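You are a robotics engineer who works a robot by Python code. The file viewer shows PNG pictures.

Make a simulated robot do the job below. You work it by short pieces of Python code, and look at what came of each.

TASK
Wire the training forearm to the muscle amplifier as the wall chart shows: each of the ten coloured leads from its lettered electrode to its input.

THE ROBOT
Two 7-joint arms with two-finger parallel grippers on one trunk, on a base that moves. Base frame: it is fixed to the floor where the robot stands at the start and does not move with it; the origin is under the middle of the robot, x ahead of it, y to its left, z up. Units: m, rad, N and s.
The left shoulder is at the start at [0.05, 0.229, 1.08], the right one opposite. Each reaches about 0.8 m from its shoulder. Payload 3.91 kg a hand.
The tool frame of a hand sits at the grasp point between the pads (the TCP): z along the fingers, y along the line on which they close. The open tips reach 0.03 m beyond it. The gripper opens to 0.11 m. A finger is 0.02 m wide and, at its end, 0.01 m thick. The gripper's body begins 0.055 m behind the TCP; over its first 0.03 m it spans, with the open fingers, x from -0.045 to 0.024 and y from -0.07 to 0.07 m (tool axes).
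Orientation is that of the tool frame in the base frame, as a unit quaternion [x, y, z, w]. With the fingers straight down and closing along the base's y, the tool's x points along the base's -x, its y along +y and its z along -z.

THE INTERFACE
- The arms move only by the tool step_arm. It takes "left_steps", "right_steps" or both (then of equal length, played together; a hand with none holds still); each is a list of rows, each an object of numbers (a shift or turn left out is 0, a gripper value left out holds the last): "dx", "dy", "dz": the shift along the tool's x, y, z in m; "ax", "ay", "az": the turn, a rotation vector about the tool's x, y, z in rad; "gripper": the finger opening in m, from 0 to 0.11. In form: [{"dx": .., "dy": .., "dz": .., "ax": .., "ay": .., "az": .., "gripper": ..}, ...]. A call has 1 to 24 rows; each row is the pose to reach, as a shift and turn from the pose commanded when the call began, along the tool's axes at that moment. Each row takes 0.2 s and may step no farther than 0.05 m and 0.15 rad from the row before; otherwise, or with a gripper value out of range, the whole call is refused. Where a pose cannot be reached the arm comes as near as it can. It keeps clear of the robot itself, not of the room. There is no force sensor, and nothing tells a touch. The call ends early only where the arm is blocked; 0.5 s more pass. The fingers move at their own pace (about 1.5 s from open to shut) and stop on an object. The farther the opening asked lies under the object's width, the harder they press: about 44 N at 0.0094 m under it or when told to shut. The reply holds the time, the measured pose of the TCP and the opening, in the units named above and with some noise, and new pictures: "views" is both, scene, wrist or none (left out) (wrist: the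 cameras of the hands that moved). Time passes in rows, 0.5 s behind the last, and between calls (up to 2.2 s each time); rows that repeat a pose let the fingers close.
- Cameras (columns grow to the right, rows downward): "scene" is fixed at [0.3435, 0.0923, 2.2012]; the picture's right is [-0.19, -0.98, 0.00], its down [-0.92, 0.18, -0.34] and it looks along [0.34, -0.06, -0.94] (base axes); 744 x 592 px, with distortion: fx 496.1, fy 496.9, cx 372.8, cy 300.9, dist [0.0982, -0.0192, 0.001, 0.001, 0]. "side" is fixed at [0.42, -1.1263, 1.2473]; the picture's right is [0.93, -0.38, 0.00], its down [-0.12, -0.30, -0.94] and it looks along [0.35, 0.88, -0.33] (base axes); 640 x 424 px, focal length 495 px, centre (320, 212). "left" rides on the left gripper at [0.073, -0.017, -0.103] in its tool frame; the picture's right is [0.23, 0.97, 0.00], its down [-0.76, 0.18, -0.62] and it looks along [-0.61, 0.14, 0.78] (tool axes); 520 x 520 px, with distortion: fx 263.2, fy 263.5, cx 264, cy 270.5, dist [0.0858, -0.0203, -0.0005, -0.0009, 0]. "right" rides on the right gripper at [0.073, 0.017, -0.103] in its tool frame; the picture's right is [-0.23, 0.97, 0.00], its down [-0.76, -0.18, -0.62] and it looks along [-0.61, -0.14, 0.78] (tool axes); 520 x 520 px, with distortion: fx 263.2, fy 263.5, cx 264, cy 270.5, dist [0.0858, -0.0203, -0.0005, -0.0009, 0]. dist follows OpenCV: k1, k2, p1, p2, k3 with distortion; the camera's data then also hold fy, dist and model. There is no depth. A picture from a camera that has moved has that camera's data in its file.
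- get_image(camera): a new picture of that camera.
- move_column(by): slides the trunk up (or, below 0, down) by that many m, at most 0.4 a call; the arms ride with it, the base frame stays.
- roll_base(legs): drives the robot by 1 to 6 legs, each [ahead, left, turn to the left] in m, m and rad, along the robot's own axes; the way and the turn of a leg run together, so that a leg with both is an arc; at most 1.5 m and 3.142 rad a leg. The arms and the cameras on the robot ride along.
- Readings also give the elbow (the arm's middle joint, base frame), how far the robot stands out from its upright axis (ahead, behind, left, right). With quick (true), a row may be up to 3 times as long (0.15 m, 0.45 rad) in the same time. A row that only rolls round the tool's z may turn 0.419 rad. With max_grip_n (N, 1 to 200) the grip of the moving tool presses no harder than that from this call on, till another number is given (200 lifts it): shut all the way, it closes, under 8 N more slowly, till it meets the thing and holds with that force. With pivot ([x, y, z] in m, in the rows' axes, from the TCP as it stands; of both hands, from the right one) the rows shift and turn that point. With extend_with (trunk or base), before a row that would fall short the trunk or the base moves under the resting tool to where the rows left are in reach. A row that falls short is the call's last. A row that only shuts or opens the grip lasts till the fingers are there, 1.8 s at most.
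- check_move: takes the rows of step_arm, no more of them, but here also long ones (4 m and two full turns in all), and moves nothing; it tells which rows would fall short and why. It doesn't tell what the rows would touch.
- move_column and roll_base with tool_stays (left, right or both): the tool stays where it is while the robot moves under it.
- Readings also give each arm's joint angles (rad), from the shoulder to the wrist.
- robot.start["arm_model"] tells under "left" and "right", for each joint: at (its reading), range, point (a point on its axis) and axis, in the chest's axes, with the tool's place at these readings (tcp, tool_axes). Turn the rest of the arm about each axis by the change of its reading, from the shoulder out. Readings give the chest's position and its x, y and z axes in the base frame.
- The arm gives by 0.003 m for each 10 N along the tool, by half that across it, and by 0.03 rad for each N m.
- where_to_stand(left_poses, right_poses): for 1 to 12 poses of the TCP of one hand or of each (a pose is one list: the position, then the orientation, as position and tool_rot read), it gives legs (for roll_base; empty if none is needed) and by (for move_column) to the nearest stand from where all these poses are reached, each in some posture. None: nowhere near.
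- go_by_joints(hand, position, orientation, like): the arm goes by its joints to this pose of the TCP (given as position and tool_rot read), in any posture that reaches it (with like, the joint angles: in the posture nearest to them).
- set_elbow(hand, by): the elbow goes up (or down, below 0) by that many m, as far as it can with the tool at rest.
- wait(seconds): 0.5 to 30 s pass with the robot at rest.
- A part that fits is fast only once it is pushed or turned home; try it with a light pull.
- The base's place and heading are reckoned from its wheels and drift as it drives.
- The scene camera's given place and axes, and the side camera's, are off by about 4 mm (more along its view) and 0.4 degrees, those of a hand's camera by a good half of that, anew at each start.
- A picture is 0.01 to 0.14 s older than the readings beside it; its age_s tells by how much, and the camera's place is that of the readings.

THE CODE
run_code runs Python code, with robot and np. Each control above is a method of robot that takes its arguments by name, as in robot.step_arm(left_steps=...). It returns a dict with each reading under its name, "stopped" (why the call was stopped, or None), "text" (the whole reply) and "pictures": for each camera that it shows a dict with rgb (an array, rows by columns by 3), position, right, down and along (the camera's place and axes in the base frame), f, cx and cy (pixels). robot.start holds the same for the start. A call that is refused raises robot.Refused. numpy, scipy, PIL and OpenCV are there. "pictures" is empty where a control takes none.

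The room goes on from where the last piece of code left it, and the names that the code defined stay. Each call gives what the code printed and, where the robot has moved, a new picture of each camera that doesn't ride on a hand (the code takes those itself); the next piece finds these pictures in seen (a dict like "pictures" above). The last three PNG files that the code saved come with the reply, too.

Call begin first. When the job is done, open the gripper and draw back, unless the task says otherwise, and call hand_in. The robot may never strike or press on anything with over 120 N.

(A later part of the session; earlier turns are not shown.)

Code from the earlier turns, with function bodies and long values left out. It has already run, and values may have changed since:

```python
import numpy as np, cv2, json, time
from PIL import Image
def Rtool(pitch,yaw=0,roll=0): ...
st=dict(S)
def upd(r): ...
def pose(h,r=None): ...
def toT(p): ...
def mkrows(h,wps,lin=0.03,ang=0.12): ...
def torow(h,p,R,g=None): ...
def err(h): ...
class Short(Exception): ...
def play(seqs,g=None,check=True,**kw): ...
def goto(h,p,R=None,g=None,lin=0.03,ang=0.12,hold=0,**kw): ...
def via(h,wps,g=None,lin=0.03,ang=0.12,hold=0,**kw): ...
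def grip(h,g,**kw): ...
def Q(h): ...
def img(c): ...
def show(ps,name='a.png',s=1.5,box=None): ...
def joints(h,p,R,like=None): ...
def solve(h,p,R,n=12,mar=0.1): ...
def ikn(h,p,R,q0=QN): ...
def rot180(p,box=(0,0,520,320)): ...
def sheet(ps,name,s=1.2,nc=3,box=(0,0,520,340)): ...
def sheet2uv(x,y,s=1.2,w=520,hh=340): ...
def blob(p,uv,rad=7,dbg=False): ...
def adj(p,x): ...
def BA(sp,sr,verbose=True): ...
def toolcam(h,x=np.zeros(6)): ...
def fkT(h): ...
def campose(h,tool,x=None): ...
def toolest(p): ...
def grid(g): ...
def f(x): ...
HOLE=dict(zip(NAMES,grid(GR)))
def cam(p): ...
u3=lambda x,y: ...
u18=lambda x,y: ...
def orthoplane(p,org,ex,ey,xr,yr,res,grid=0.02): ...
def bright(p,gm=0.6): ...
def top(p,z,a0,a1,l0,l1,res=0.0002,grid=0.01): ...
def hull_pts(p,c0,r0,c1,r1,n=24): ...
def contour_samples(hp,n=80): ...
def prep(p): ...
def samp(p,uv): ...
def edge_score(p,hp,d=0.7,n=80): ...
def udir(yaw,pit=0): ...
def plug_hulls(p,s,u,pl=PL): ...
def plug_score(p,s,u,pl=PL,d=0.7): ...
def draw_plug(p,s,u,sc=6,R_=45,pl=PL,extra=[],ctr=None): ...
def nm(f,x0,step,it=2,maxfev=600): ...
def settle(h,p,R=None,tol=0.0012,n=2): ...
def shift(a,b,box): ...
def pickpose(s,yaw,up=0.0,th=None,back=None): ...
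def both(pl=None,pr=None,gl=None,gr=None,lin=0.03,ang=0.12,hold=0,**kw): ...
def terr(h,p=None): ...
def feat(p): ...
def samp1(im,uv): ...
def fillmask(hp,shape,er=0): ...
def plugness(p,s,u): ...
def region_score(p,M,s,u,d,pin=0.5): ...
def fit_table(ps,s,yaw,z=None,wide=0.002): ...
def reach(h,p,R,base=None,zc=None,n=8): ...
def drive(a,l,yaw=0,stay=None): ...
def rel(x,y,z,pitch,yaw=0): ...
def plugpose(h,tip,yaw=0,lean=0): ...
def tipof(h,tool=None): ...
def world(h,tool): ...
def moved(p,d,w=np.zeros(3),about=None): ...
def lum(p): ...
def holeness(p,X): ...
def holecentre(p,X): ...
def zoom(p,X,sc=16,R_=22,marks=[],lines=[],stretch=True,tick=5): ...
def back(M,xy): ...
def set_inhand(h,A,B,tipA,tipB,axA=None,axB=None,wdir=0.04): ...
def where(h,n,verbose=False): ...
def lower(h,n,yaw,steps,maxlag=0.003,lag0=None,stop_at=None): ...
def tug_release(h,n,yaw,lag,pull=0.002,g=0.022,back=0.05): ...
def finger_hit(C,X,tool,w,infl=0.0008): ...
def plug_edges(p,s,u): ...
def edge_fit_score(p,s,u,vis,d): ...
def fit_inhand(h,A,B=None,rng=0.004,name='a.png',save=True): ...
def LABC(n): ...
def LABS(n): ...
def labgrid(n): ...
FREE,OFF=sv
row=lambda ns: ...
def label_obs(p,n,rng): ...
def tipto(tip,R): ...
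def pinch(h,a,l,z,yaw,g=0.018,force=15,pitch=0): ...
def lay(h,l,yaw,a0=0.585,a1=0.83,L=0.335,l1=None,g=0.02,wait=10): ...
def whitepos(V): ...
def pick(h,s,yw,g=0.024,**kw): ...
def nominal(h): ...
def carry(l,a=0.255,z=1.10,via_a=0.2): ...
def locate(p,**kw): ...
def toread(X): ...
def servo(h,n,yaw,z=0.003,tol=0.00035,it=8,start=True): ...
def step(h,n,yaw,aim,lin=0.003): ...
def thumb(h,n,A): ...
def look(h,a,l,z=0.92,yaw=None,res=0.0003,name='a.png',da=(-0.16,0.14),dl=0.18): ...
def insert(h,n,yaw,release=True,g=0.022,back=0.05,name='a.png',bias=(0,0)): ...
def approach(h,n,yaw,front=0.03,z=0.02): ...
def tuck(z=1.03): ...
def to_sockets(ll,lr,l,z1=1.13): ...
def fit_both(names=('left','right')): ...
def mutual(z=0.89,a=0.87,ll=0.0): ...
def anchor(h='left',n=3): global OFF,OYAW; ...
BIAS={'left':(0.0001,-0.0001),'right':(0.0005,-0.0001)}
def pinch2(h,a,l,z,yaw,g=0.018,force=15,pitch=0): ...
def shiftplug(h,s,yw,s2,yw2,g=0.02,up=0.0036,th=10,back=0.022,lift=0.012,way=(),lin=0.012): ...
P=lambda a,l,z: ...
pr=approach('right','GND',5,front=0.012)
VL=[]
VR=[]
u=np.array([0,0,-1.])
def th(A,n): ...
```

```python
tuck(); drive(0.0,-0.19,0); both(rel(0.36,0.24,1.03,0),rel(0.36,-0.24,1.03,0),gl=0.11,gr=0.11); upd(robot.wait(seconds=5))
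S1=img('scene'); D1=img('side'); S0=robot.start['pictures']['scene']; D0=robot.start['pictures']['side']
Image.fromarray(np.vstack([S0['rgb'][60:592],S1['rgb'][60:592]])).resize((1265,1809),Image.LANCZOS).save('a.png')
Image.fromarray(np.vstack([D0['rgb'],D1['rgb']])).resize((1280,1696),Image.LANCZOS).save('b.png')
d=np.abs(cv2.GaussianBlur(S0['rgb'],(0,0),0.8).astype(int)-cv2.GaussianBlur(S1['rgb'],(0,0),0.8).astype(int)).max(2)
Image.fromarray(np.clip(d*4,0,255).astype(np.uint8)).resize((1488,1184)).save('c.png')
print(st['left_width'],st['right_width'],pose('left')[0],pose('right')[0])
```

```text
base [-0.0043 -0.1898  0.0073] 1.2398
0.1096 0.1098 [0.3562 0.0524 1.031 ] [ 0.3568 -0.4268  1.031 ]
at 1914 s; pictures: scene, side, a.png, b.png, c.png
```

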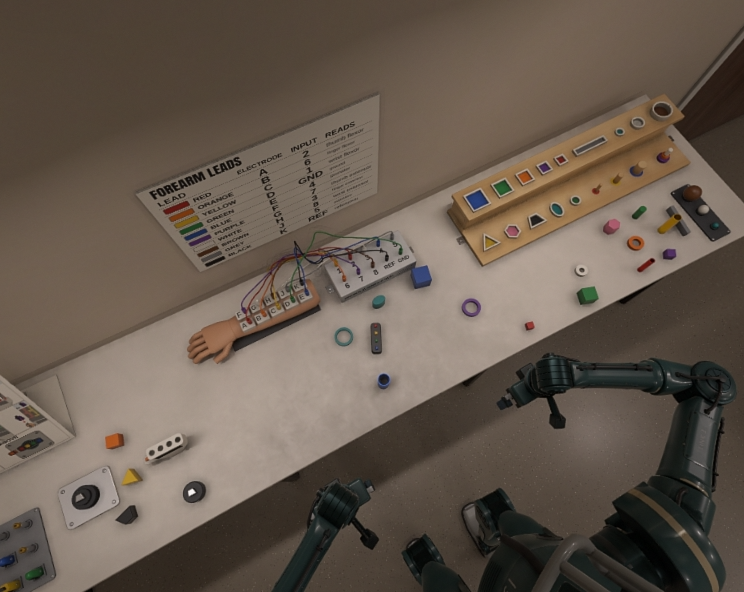

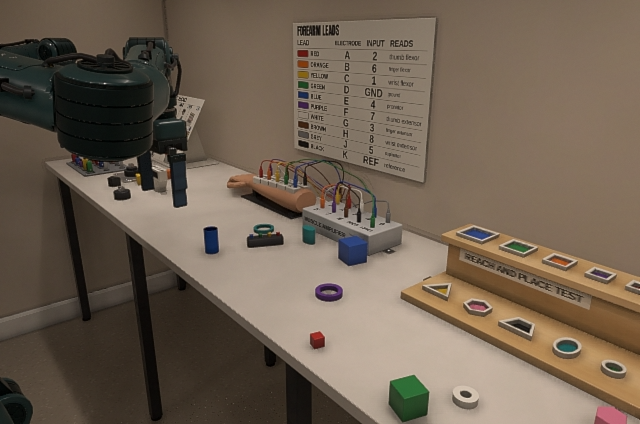

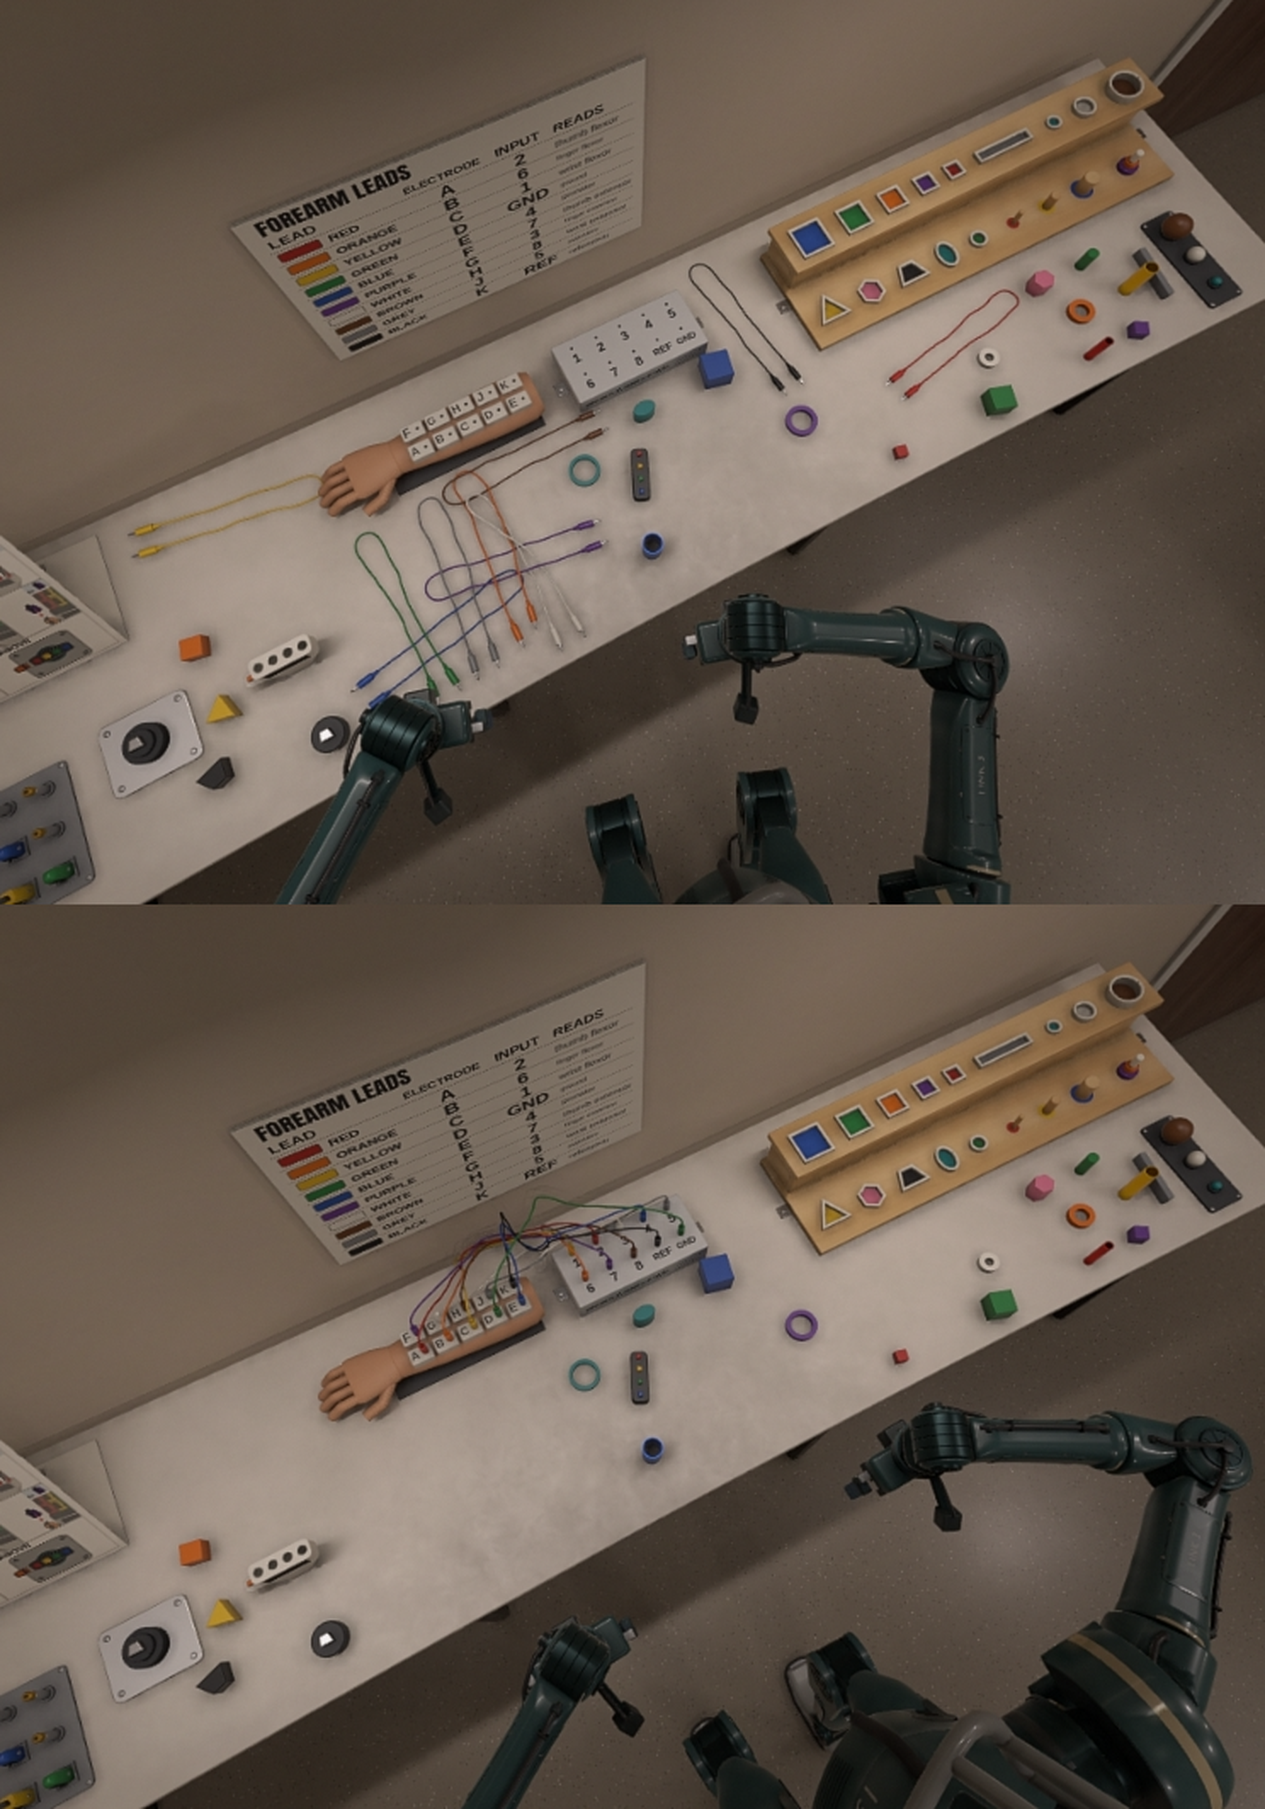

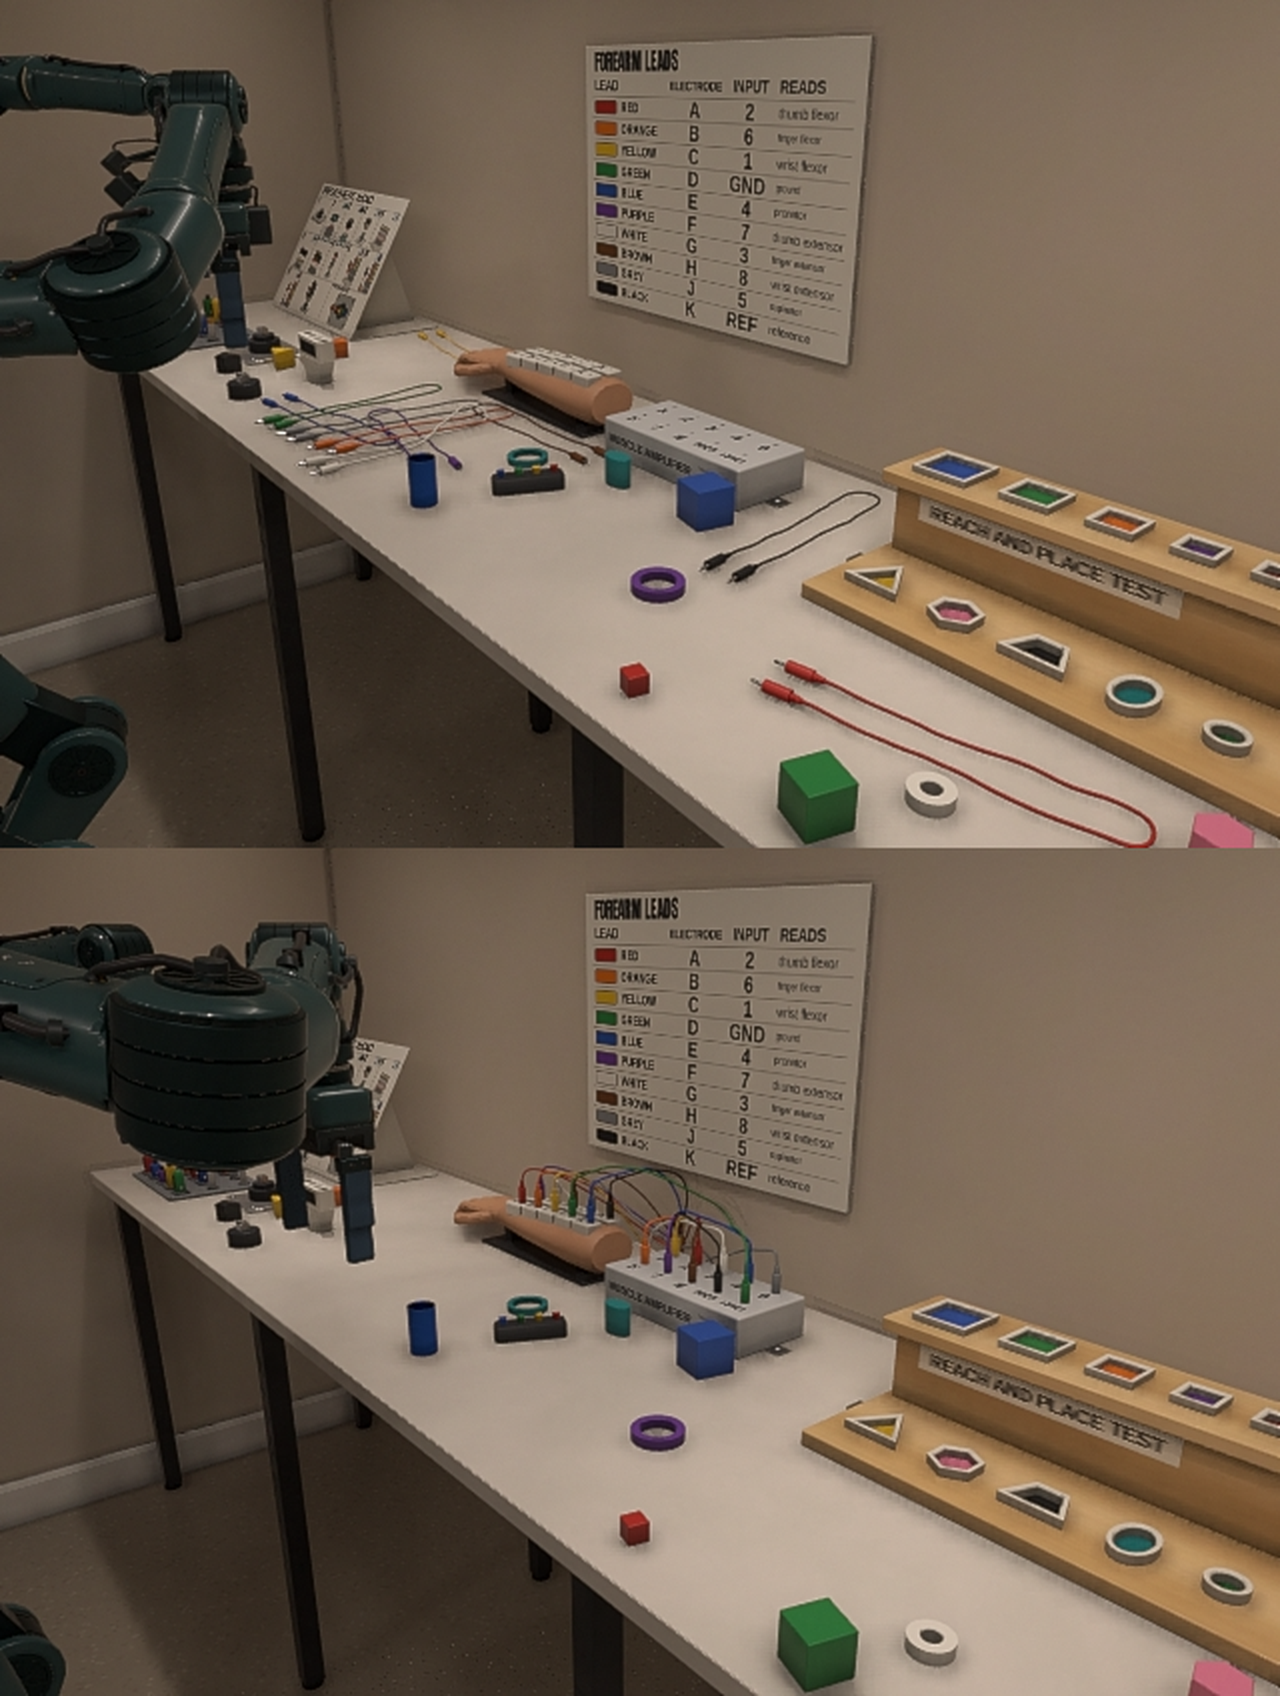

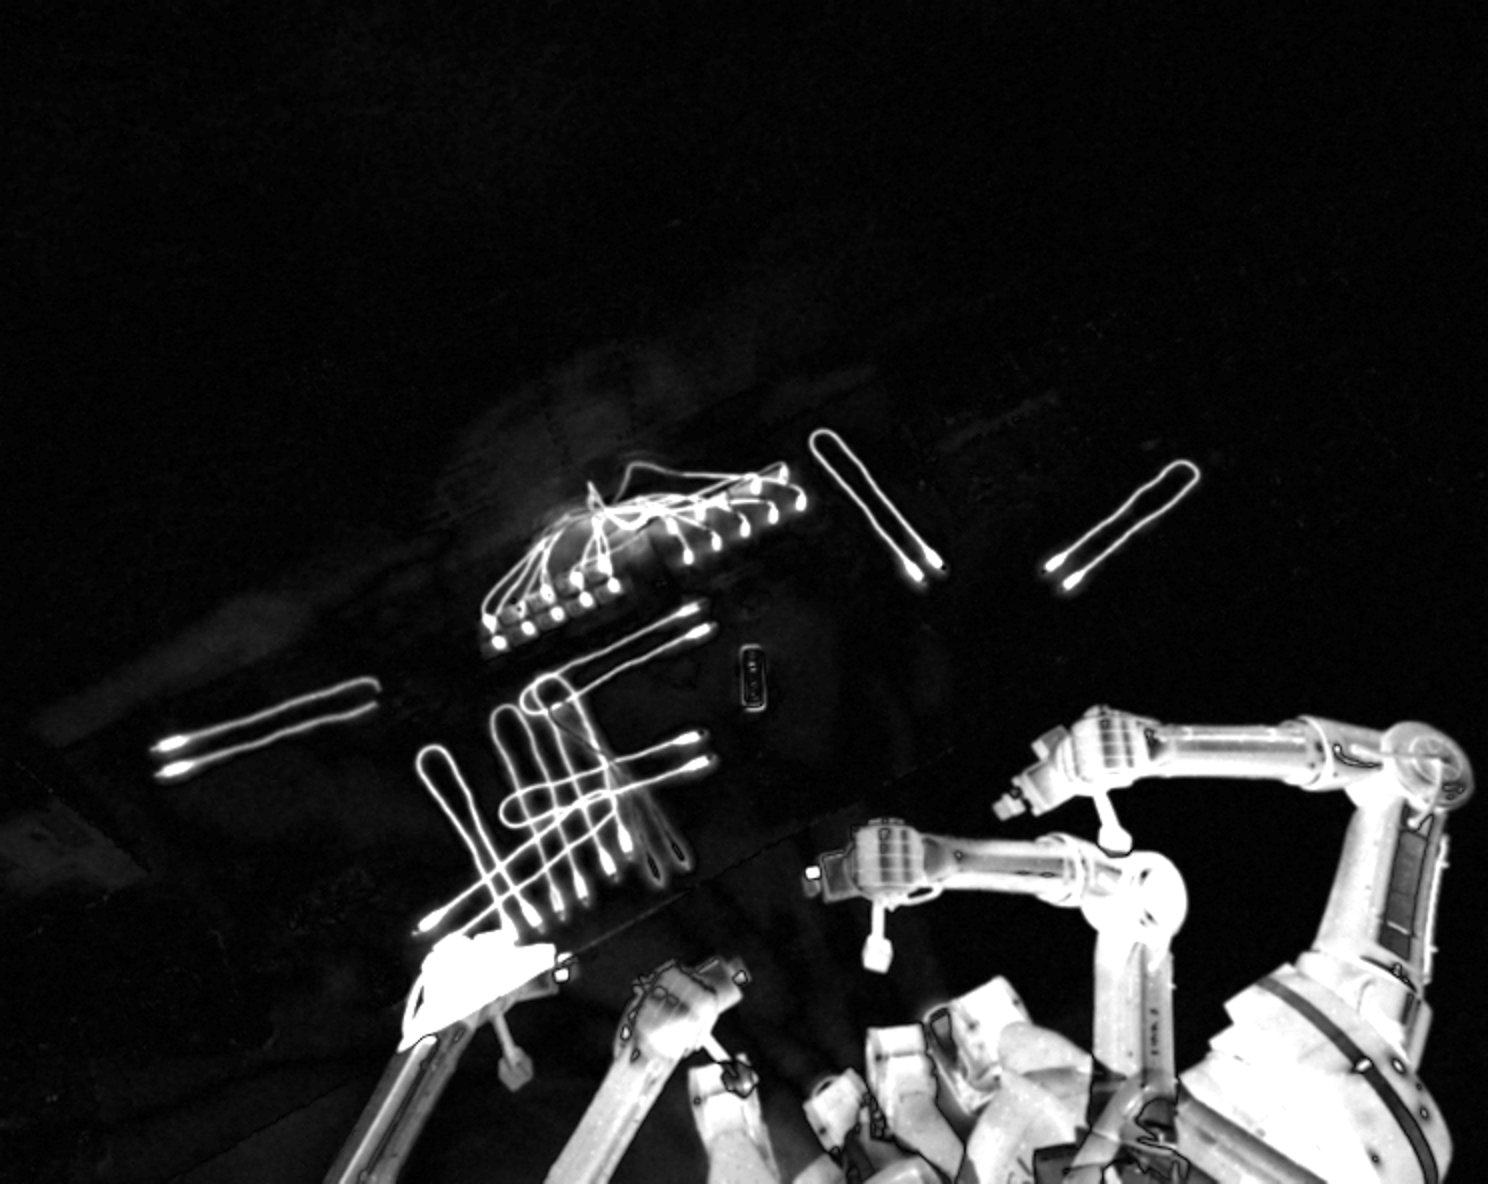

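Request:
hand_in()

```text
Handed in.
```

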